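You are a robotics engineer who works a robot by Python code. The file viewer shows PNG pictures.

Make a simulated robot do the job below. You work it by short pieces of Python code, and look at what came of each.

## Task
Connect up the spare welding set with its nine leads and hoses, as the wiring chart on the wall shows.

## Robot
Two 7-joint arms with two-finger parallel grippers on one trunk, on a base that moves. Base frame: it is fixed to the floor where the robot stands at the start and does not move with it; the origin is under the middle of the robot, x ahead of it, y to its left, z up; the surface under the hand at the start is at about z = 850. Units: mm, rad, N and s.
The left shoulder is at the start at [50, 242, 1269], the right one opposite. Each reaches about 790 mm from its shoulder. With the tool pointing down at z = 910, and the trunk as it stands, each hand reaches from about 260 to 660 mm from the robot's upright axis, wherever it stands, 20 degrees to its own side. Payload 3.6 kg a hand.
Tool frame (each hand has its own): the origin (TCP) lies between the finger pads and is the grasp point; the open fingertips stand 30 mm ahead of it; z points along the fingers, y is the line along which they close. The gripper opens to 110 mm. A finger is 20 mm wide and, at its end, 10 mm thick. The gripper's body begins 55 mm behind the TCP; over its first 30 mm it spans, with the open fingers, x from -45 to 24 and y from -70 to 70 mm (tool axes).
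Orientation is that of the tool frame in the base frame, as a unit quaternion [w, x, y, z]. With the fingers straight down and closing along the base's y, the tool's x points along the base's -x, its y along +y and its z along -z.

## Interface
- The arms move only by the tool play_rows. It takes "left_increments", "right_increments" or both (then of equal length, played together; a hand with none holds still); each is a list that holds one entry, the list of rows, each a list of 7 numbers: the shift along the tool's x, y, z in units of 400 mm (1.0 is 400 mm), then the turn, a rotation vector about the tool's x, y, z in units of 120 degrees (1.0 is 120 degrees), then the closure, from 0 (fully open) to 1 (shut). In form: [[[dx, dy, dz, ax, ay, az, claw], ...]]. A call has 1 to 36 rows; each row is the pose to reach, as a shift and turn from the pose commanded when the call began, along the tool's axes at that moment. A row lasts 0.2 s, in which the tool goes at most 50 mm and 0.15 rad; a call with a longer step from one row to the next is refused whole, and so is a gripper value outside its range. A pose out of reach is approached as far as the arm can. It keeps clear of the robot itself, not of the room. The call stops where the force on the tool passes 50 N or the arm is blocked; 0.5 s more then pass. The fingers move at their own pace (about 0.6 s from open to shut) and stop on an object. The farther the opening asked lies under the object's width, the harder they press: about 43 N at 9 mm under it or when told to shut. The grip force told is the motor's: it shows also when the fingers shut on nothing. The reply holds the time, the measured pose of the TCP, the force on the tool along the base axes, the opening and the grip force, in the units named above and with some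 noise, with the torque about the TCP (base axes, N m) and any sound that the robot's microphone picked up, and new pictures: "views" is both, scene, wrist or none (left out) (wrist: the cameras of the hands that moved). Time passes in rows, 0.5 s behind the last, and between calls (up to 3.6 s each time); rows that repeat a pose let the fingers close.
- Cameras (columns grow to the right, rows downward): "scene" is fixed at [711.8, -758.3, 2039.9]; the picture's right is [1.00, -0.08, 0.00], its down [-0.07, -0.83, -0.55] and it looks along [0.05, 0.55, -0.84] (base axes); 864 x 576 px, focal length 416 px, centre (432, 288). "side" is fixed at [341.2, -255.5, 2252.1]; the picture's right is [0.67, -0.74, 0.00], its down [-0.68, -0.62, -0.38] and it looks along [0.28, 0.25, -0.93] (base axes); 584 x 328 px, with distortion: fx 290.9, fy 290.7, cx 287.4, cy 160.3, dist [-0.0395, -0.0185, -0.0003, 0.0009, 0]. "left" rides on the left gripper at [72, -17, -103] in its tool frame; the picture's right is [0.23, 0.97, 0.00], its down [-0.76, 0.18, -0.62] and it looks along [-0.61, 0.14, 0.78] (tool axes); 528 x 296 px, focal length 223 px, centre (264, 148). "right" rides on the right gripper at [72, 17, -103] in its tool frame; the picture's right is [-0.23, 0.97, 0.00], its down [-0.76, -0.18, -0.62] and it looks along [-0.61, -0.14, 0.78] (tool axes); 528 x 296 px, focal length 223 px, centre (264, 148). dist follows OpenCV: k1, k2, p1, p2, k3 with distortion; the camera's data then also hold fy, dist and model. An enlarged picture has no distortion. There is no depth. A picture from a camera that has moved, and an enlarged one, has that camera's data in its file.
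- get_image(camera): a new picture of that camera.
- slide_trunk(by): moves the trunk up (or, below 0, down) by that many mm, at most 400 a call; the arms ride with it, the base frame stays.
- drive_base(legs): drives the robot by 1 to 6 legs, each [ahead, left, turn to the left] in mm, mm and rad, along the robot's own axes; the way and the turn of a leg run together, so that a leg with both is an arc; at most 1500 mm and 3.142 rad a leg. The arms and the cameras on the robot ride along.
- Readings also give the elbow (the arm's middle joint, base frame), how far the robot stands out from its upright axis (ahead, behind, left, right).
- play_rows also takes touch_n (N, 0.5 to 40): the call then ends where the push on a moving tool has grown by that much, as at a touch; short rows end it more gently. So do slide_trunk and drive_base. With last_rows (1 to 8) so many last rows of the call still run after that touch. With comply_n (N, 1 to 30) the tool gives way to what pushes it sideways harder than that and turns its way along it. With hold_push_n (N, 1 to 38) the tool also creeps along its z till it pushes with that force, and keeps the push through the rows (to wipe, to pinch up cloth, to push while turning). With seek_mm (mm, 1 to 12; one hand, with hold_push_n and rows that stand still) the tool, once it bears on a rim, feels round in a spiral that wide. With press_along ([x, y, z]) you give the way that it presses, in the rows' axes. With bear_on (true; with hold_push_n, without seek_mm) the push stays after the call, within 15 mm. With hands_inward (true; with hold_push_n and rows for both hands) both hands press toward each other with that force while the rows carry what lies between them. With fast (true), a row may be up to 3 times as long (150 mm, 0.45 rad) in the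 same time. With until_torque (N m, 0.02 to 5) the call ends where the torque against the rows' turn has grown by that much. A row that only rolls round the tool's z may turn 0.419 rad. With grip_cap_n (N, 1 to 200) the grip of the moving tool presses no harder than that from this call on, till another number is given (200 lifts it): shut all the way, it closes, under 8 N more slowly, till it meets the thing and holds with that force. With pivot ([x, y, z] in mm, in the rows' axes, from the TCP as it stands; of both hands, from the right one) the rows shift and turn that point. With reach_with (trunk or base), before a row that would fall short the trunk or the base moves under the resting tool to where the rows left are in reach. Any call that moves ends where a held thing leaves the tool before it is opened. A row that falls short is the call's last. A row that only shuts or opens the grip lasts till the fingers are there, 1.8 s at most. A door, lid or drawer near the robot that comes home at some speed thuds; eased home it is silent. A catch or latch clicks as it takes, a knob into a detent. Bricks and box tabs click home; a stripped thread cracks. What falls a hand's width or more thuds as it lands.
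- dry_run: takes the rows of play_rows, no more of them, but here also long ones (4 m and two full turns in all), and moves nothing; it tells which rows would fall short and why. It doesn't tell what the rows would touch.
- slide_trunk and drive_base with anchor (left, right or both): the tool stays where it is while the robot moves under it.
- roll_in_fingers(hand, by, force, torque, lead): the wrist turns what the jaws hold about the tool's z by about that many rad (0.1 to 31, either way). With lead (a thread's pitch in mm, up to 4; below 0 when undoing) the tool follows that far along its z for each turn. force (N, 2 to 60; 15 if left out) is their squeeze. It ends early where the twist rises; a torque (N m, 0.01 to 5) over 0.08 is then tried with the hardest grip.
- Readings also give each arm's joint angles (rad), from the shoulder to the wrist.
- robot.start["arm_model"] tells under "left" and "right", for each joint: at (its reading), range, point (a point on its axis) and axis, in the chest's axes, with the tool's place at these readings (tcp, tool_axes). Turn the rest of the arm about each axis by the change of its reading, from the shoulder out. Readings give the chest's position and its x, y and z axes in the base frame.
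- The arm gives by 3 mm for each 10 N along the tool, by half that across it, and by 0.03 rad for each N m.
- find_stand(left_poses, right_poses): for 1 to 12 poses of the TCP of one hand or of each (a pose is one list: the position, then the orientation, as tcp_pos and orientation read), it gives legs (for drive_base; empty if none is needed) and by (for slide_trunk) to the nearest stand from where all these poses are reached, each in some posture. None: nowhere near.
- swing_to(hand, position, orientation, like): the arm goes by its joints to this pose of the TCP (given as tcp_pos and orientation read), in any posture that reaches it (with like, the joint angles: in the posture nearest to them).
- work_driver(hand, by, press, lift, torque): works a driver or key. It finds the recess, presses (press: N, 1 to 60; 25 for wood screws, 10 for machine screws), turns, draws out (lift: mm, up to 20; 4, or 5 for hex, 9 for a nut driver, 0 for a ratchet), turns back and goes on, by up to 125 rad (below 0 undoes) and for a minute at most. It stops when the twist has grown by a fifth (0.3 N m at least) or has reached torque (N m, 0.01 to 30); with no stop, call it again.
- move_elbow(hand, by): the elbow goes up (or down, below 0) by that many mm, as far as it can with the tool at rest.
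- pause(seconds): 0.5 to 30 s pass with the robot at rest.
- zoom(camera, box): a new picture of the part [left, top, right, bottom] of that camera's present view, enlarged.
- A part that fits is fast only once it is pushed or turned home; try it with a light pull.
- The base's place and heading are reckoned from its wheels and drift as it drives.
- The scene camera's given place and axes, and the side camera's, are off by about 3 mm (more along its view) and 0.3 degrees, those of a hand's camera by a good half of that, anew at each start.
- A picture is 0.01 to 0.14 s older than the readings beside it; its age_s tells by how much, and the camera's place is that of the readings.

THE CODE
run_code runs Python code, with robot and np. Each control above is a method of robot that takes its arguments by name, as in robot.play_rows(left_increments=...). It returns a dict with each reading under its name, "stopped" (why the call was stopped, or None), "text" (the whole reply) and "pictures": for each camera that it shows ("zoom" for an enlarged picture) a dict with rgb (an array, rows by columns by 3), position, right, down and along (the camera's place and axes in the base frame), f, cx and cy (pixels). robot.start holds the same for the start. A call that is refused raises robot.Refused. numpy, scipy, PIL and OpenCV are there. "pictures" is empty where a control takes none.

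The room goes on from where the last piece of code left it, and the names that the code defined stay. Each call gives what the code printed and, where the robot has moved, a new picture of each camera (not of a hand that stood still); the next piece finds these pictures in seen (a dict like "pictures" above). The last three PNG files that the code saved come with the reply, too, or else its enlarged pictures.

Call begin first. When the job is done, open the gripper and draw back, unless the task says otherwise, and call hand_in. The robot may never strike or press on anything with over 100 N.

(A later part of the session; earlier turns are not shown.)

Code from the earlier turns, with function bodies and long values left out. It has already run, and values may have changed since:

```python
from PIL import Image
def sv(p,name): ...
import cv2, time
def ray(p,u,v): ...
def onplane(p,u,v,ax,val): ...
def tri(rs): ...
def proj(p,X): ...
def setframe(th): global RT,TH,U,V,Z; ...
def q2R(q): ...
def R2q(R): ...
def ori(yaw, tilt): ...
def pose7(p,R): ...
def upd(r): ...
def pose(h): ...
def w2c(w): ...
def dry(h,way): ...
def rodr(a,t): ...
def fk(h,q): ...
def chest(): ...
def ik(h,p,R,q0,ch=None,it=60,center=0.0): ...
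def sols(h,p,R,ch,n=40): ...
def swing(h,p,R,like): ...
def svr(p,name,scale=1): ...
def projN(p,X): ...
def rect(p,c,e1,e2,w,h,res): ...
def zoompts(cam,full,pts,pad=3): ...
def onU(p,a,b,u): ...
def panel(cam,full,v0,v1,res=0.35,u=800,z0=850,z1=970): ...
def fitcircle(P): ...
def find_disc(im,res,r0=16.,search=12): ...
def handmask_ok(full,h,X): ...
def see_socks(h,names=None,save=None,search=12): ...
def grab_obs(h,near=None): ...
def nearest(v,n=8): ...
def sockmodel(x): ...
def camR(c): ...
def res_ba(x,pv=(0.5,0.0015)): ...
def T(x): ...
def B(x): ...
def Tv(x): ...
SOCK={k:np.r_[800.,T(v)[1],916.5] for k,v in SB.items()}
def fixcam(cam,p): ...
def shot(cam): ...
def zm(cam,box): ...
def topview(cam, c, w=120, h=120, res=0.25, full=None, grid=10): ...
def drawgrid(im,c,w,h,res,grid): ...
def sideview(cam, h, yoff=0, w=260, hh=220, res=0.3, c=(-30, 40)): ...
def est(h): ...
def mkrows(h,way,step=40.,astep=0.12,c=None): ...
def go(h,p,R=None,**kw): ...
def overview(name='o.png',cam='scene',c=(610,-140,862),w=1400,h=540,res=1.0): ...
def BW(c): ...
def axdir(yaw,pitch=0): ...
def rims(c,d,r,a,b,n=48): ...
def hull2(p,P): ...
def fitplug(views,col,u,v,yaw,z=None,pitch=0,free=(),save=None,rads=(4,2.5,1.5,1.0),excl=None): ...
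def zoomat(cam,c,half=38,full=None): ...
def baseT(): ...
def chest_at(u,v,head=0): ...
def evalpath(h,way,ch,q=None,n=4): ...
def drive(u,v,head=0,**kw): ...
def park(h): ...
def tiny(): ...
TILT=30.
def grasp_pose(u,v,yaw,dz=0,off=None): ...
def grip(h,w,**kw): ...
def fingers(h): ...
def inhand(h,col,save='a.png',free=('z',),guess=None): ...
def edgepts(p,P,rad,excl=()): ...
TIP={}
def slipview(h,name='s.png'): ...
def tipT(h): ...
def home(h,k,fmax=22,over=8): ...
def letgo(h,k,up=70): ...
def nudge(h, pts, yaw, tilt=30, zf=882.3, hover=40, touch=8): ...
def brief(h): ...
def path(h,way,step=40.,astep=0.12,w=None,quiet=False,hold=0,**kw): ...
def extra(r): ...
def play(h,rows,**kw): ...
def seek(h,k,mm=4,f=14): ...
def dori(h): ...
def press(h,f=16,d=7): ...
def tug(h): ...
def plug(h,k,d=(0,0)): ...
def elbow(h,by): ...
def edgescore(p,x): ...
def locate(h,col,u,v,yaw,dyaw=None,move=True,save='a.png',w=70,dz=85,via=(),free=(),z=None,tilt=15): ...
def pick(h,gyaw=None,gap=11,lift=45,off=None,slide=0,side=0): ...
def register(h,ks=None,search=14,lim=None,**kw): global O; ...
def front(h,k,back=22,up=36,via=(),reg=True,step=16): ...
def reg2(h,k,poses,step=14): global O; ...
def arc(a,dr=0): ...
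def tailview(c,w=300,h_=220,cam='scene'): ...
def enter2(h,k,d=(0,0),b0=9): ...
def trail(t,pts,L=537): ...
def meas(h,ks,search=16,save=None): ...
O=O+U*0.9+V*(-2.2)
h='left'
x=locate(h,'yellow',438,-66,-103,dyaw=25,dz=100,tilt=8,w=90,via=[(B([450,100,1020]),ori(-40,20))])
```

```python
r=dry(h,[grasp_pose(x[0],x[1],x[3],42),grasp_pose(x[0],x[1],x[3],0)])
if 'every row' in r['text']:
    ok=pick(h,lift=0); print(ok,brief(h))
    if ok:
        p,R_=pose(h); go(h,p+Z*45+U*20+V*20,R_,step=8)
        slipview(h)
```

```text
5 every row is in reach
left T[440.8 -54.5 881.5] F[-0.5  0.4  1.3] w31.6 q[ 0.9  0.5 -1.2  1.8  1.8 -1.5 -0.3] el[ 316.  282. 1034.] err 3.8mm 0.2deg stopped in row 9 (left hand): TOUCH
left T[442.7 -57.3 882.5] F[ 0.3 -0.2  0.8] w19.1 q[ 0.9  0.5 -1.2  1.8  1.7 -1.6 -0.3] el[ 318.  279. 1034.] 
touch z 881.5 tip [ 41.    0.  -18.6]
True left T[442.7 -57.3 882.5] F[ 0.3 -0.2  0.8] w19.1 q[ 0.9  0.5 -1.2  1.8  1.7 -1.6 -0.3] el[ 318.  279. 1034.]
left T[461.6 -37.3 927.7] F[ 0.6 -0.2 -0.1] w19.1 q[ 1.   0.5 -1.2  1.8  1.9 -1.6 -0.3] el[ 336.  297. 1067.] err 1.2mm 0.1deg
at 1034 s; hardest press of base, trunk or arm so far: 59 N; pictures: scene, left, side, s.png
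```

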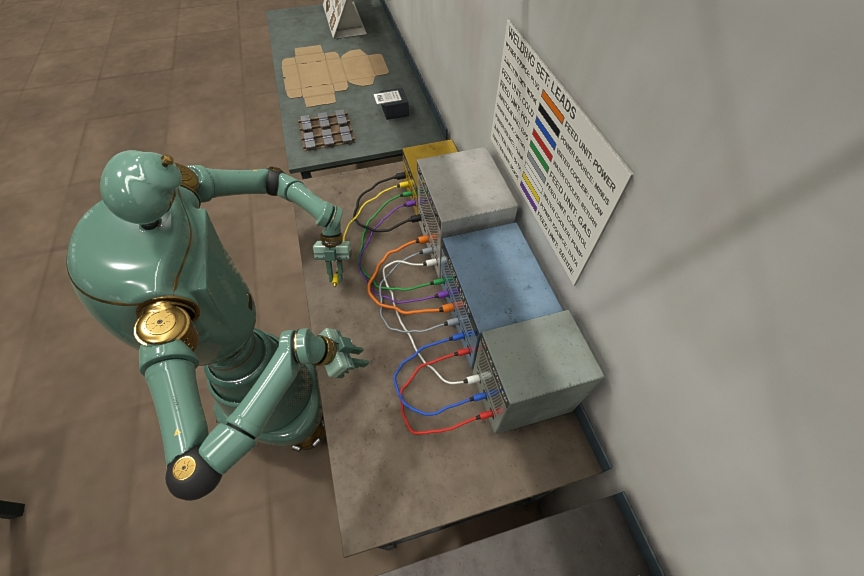

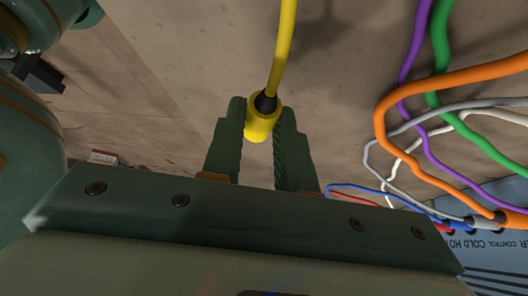

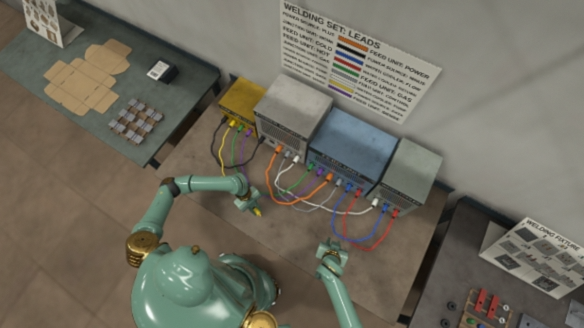

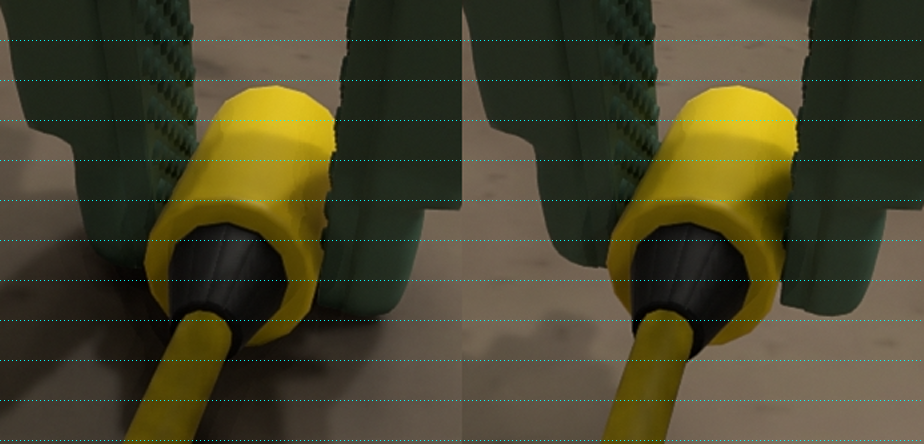

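```python
r=path(h,[(B([500,-15,990]),ori(-85,TILT)),(B([545,5,1030]),ori(-60,TILT))],step=14,astep=0.07)
r=drive(122,-85,touch_n=12)
r=path(h,[(B([680,30,1030]),ori(-28,TILT)),(B([725,38,1005]),ori(-5,TILT))],step=14,astep=0.07,hold=1)
m1=meas(h,['P_DATA'],search=20,save='a.png')
r=go(h,B([728,128,1000]),ori(0,TILT),step=14,astep=0.07,hold=1)
m2=meas(h,['P_DATA'],search=20,save='c.png')
slipview(h)
```

```text
left T[ 545.2    4.  1031. ] F[ 0.2 -0.2 -0.1] w19.1 q[ 1.3  0.6 -1.1  1.9  1.7 -1.6  0.5] el[ 347.  328. 1126.] err 1.4mm 0.4deg 
base [123.5 -85.3   0. ] 0.36  
left T[ 725.6   37.6 1005.8] F[-0.6 -0.1 -1. ] w19.1 q[ 1.3  0.5 -1.2  1.6  1.4 -1.7  1.5] el[ 458.  278. 1134.] err 1.1mm 0.5deg 
P_DATA plane [ 0.  -4.9  0.7] r 16.09 ranged [-0.8 -5.1  1.3]
left T[ 727.7  129.2 1000.8] F[-0.7 -0.3  0.6] w19.1 q[ 1.3  0.7 -1.2  1.6  1.4 -1.6  1.4] el[ 429.  333. 1133.] err 1.5mm 0.4deg 
P_DATA plane [ 0.  -4.6 -0.7] r 16.15 ranged [-1.4 -4.4  0.3]
at 1045 s; hardest press of base, trunk or arm so far: 59 N; pictures: scene, right, left, side, a.png, c.png, s.png
```

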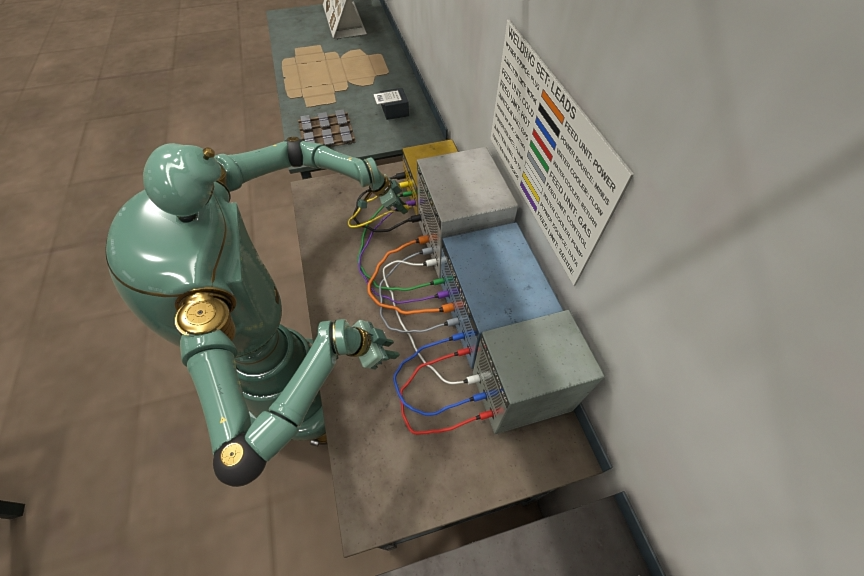

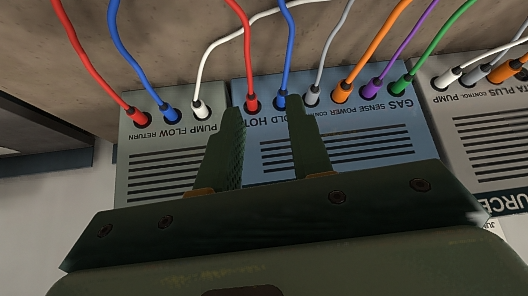

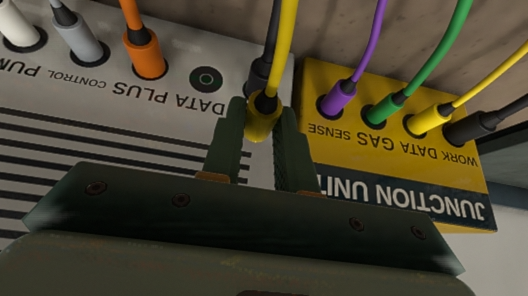

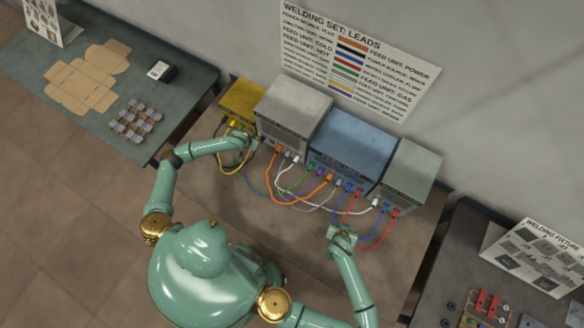

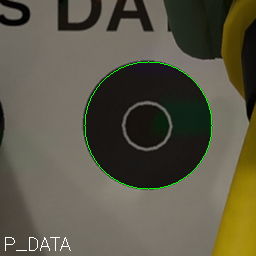

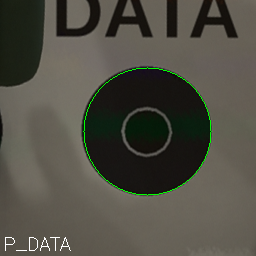

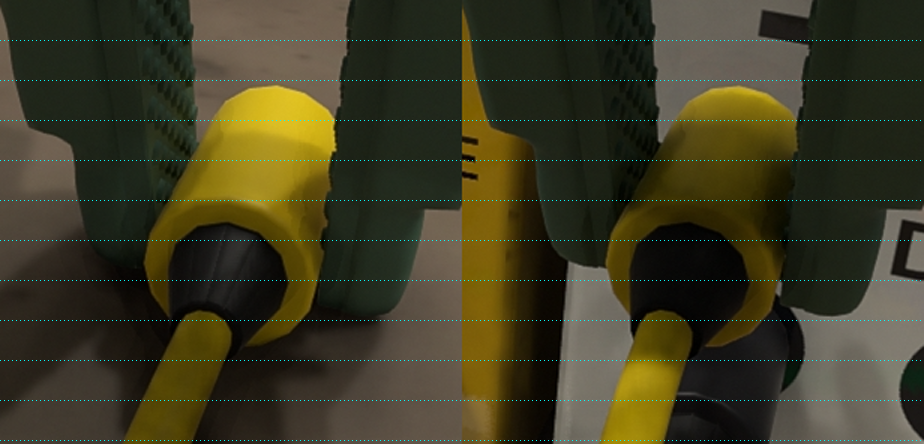

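```python
O=O+U*(-1.0)+V*(-4.7)
front(h,'P_DATA',reg=False,step=10,up=45); print(brief(h))
r=go(h,B(SOCK['P_DATA']-TIP[h]+[-20,0,0.8]),ori(0,TILT),step=5,touch_n=5)
if not r['stopped']:
    print(plug(h,'P_DATA',d=(0.3,0.7)))
sv(zoomat('scene',[780,82,916],80),'c.png')
```

```text
left T[736.2  81.8 980.9] F[ 0.2  0.1 -0.7] w19.1 q[ 1.3  0.5 -1.2  1.5  1.3 -1.6  1.4] el[ 447.  295. 1124.]
left T[737.5  82.7 935.4] F[ 0.5 -1.  -0.2] w19.1 q[ 1.2  0.5 -1.2  1.5  1.2 -1.5  1.4] el[ 440.  289. 1103.] err 1.6mm 0.5deg 
before [-4.3 -1.5 -0.5] [-0.1  0.  -0.1]
left T[765.2  84.  936.9] F[-1.6  1.5 -2.2] w19.1 q[ 1.2  0.4 -1.2  1.3  1.2 -1.5  1.3] el[ 453.  272. 1105.] err 7.0mm 0.1deg stopped in row 13 (left hand): TOUCH
depth 6.3 of 12 [6.3 1.6 1.8]
left T[771.2  81.4 936.8] F[-9.1  3.1  1.1] w19.1 q[ 1.2  0.4 -1.2  1.3  1.2 -1.5  1.3] el[ 452.  267. 1106.] err 8.2mm 0.5deg heard: snap | stopped in row 18 (left hand): TOUCH
depth 12.1 of 12
left T[770.9  81.4 936.5] F[ 4.   1.1 -1.9] w19.1 q[ 1.2  0.4 -1.2  1.3  1.2 -1.5  1.3] el[ 451.  269. 1106.] err 4.0mm 0.7deg 
pull 4.0 N, depth 11.9 (pushed 12.1)
left T[771.1  81.4 936.1] F[-0.4  0.5 -0.2] w29.2 q[ 1.2  0.4 -1.2  1.3  1.2 -1.5  1.3] el[ 453.  268. 1106.] 
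True
at 1066 s; hardest press of base, trunk or arm so far: 59 N; pictures: scene, left, side, c.png
```

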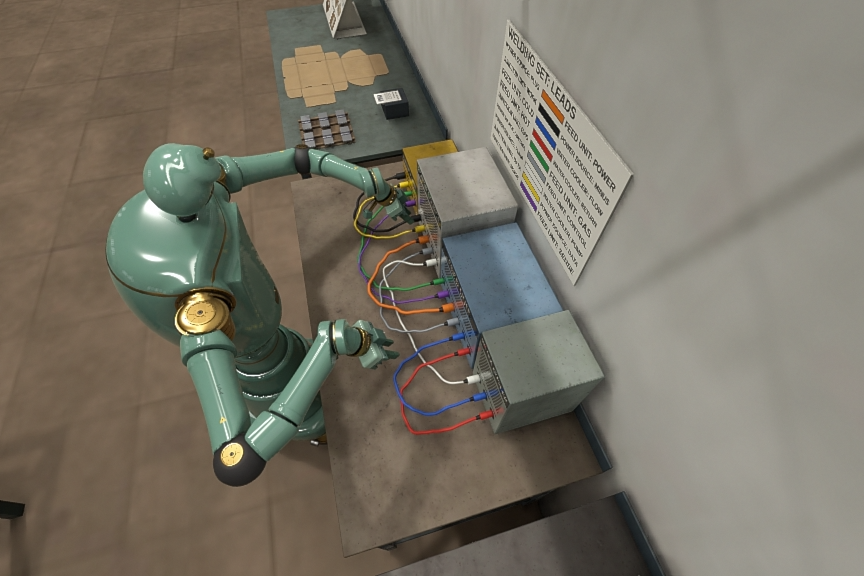

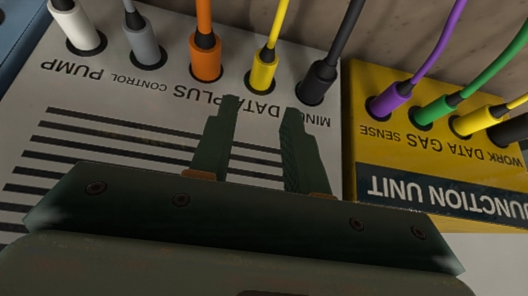

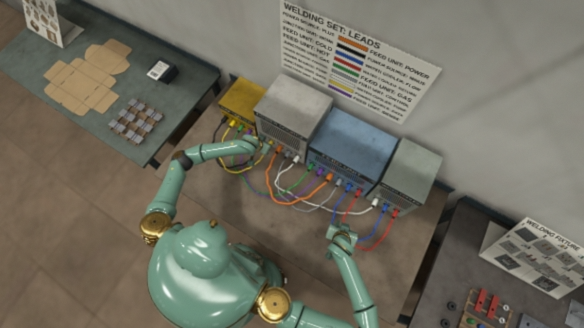

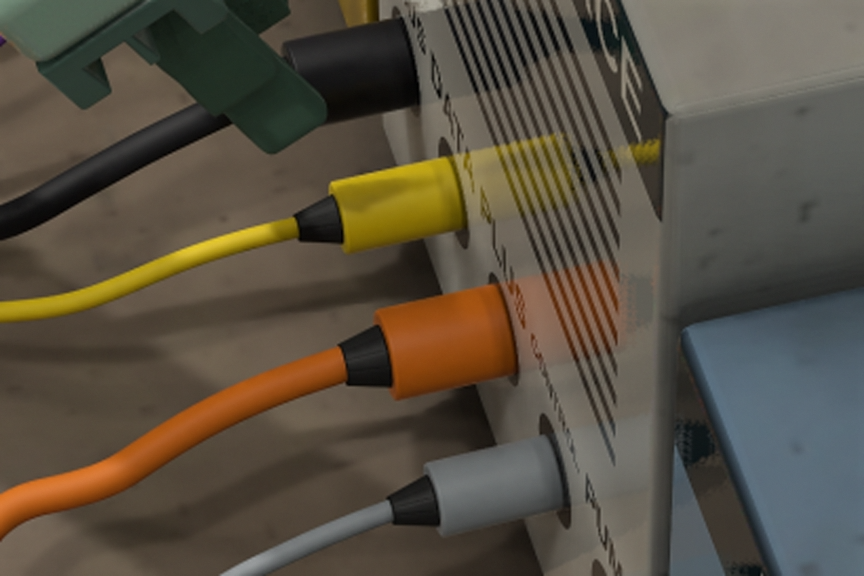

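```python
go('left',B([660,120,1060]),ori(-5,TILT),step=20,quiet=True); park('left')
drive(-60,-110)
grip('left',110); grip('right',110)
robot.pause(seconds=5)
overview('b.png',w=1401,cam='scene')
sv(zm('scene',[470,10,650,295]),'a.png')
full=shot('scene'); ims=[]
for v,hf in ((290,125),(30,150),(-285,170),(-555,110)):
    ims.append(cv2.resize(zoomat('scene',[785,v,916],hf*0.85,full)['rgb'],(756,504),interpolation=cv2.INTER_AREA))
Image.fromarray(np.vstack([np.hstack(ims[:2]),np.hstack(ims[2:])])).save('c.png')
```

```text
base [ -62.2 -111.4    0. ] 0.48  
left T[ 379.8  219.6 1059.4] F[ 0.2 -0.2 -0.7] w109.7 q[ 1.1  1.4 -1.   2.3  1.5 -1.4  1.2] el[  64.  438. 1196.] 
right T[ 377.8 -437.6 1060.3] F[-0.  -0.3 -0.3] w110.1 q[ 1.5  1.5 -1.4  2.3  1.5 -1.3  1.2] el[  63. -659. 1219.]
at 1077 s; hardest press of base, trunk or arm so far: 59 N; pictures: scene, right, left, side, b.png, a.png, c.png
```

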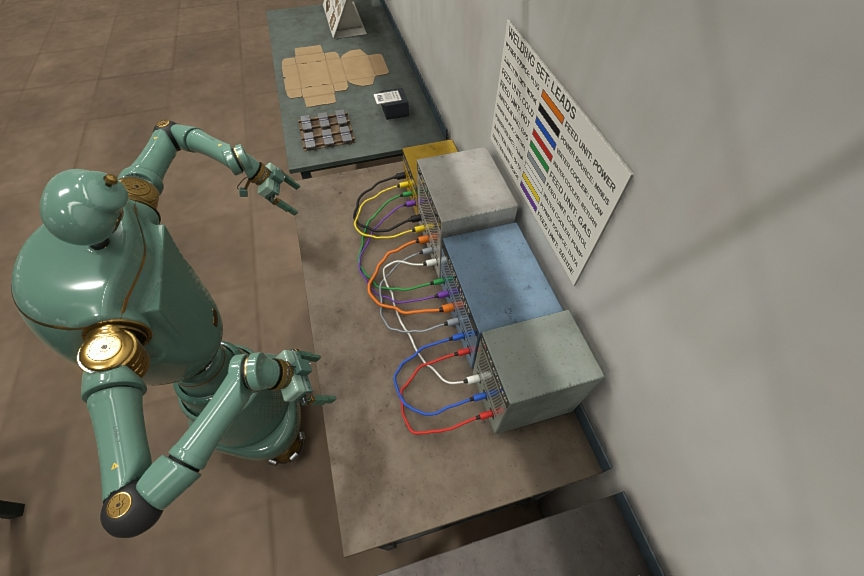

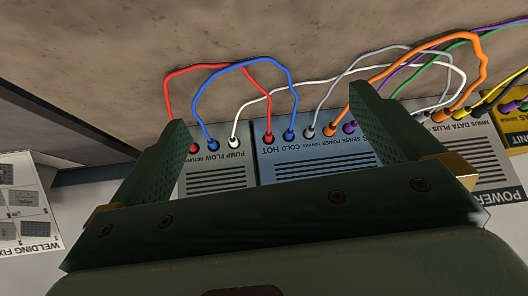

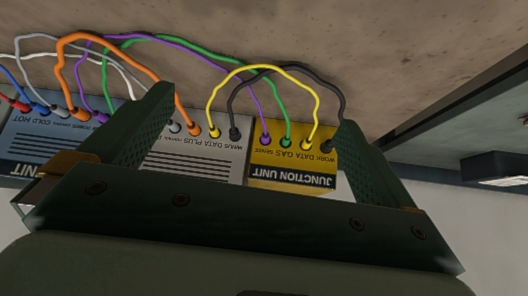

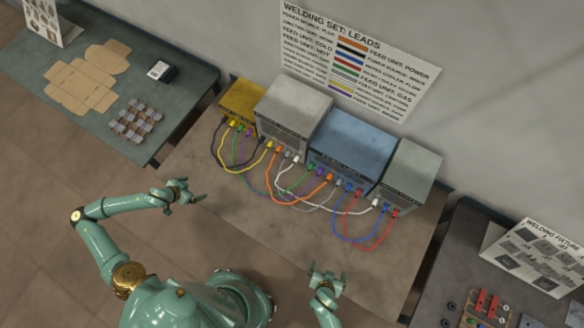

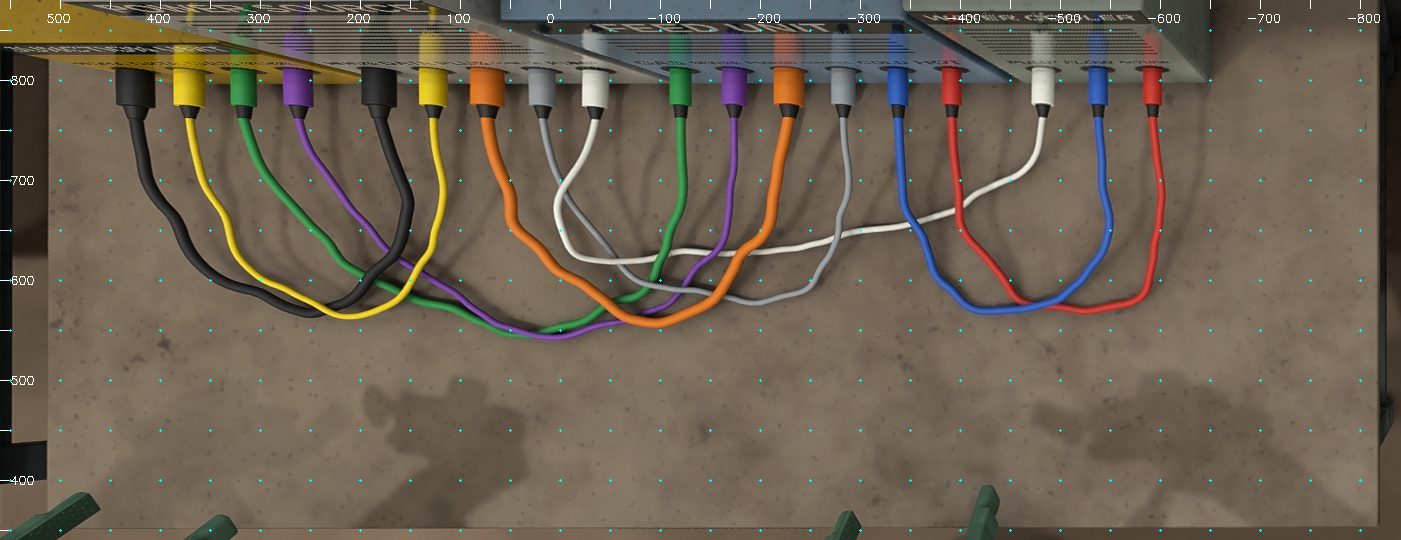

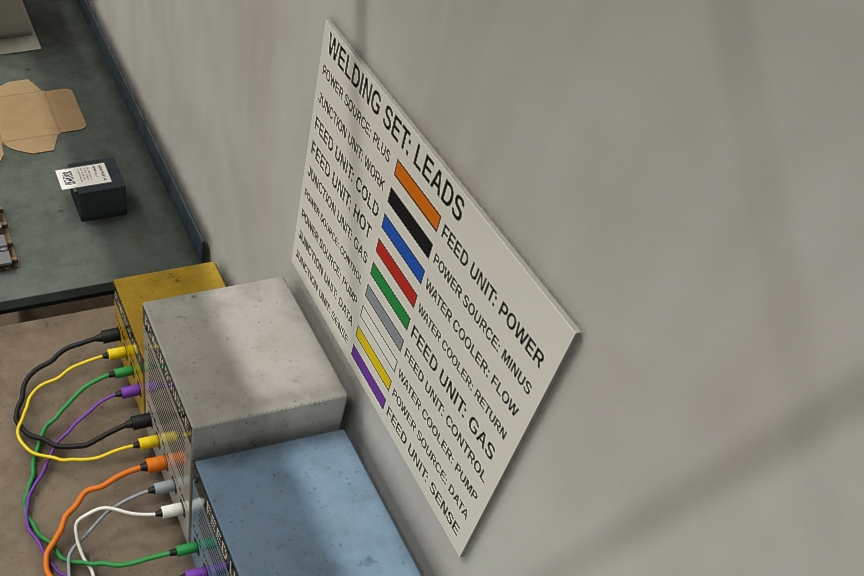

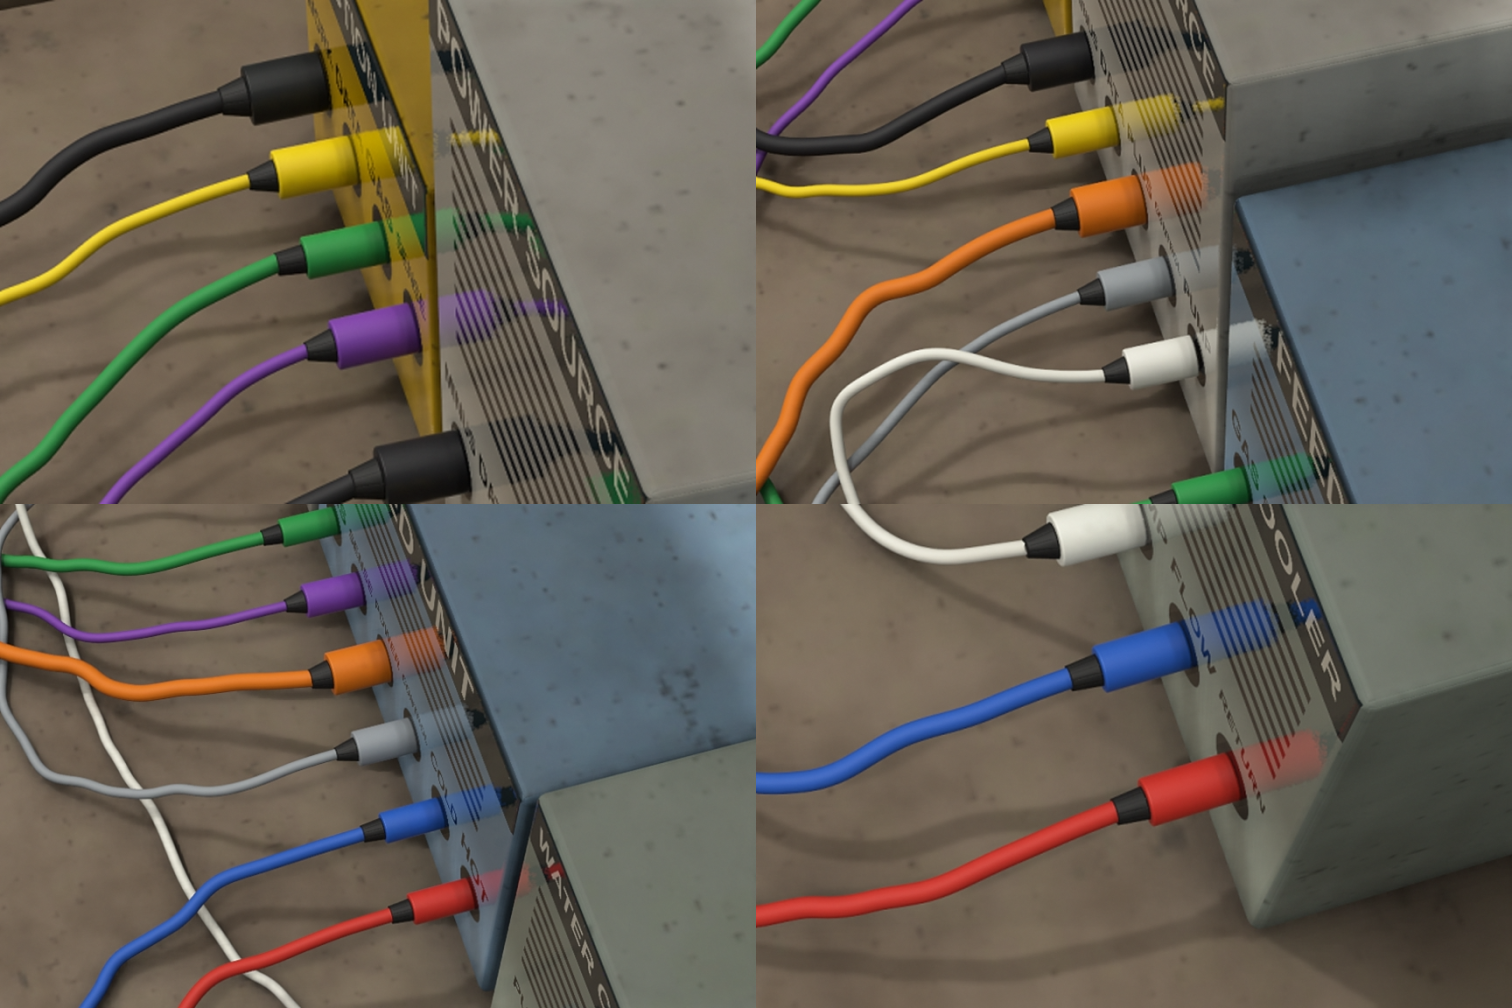

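Request:
hand_in()

```text
Handed in.
```

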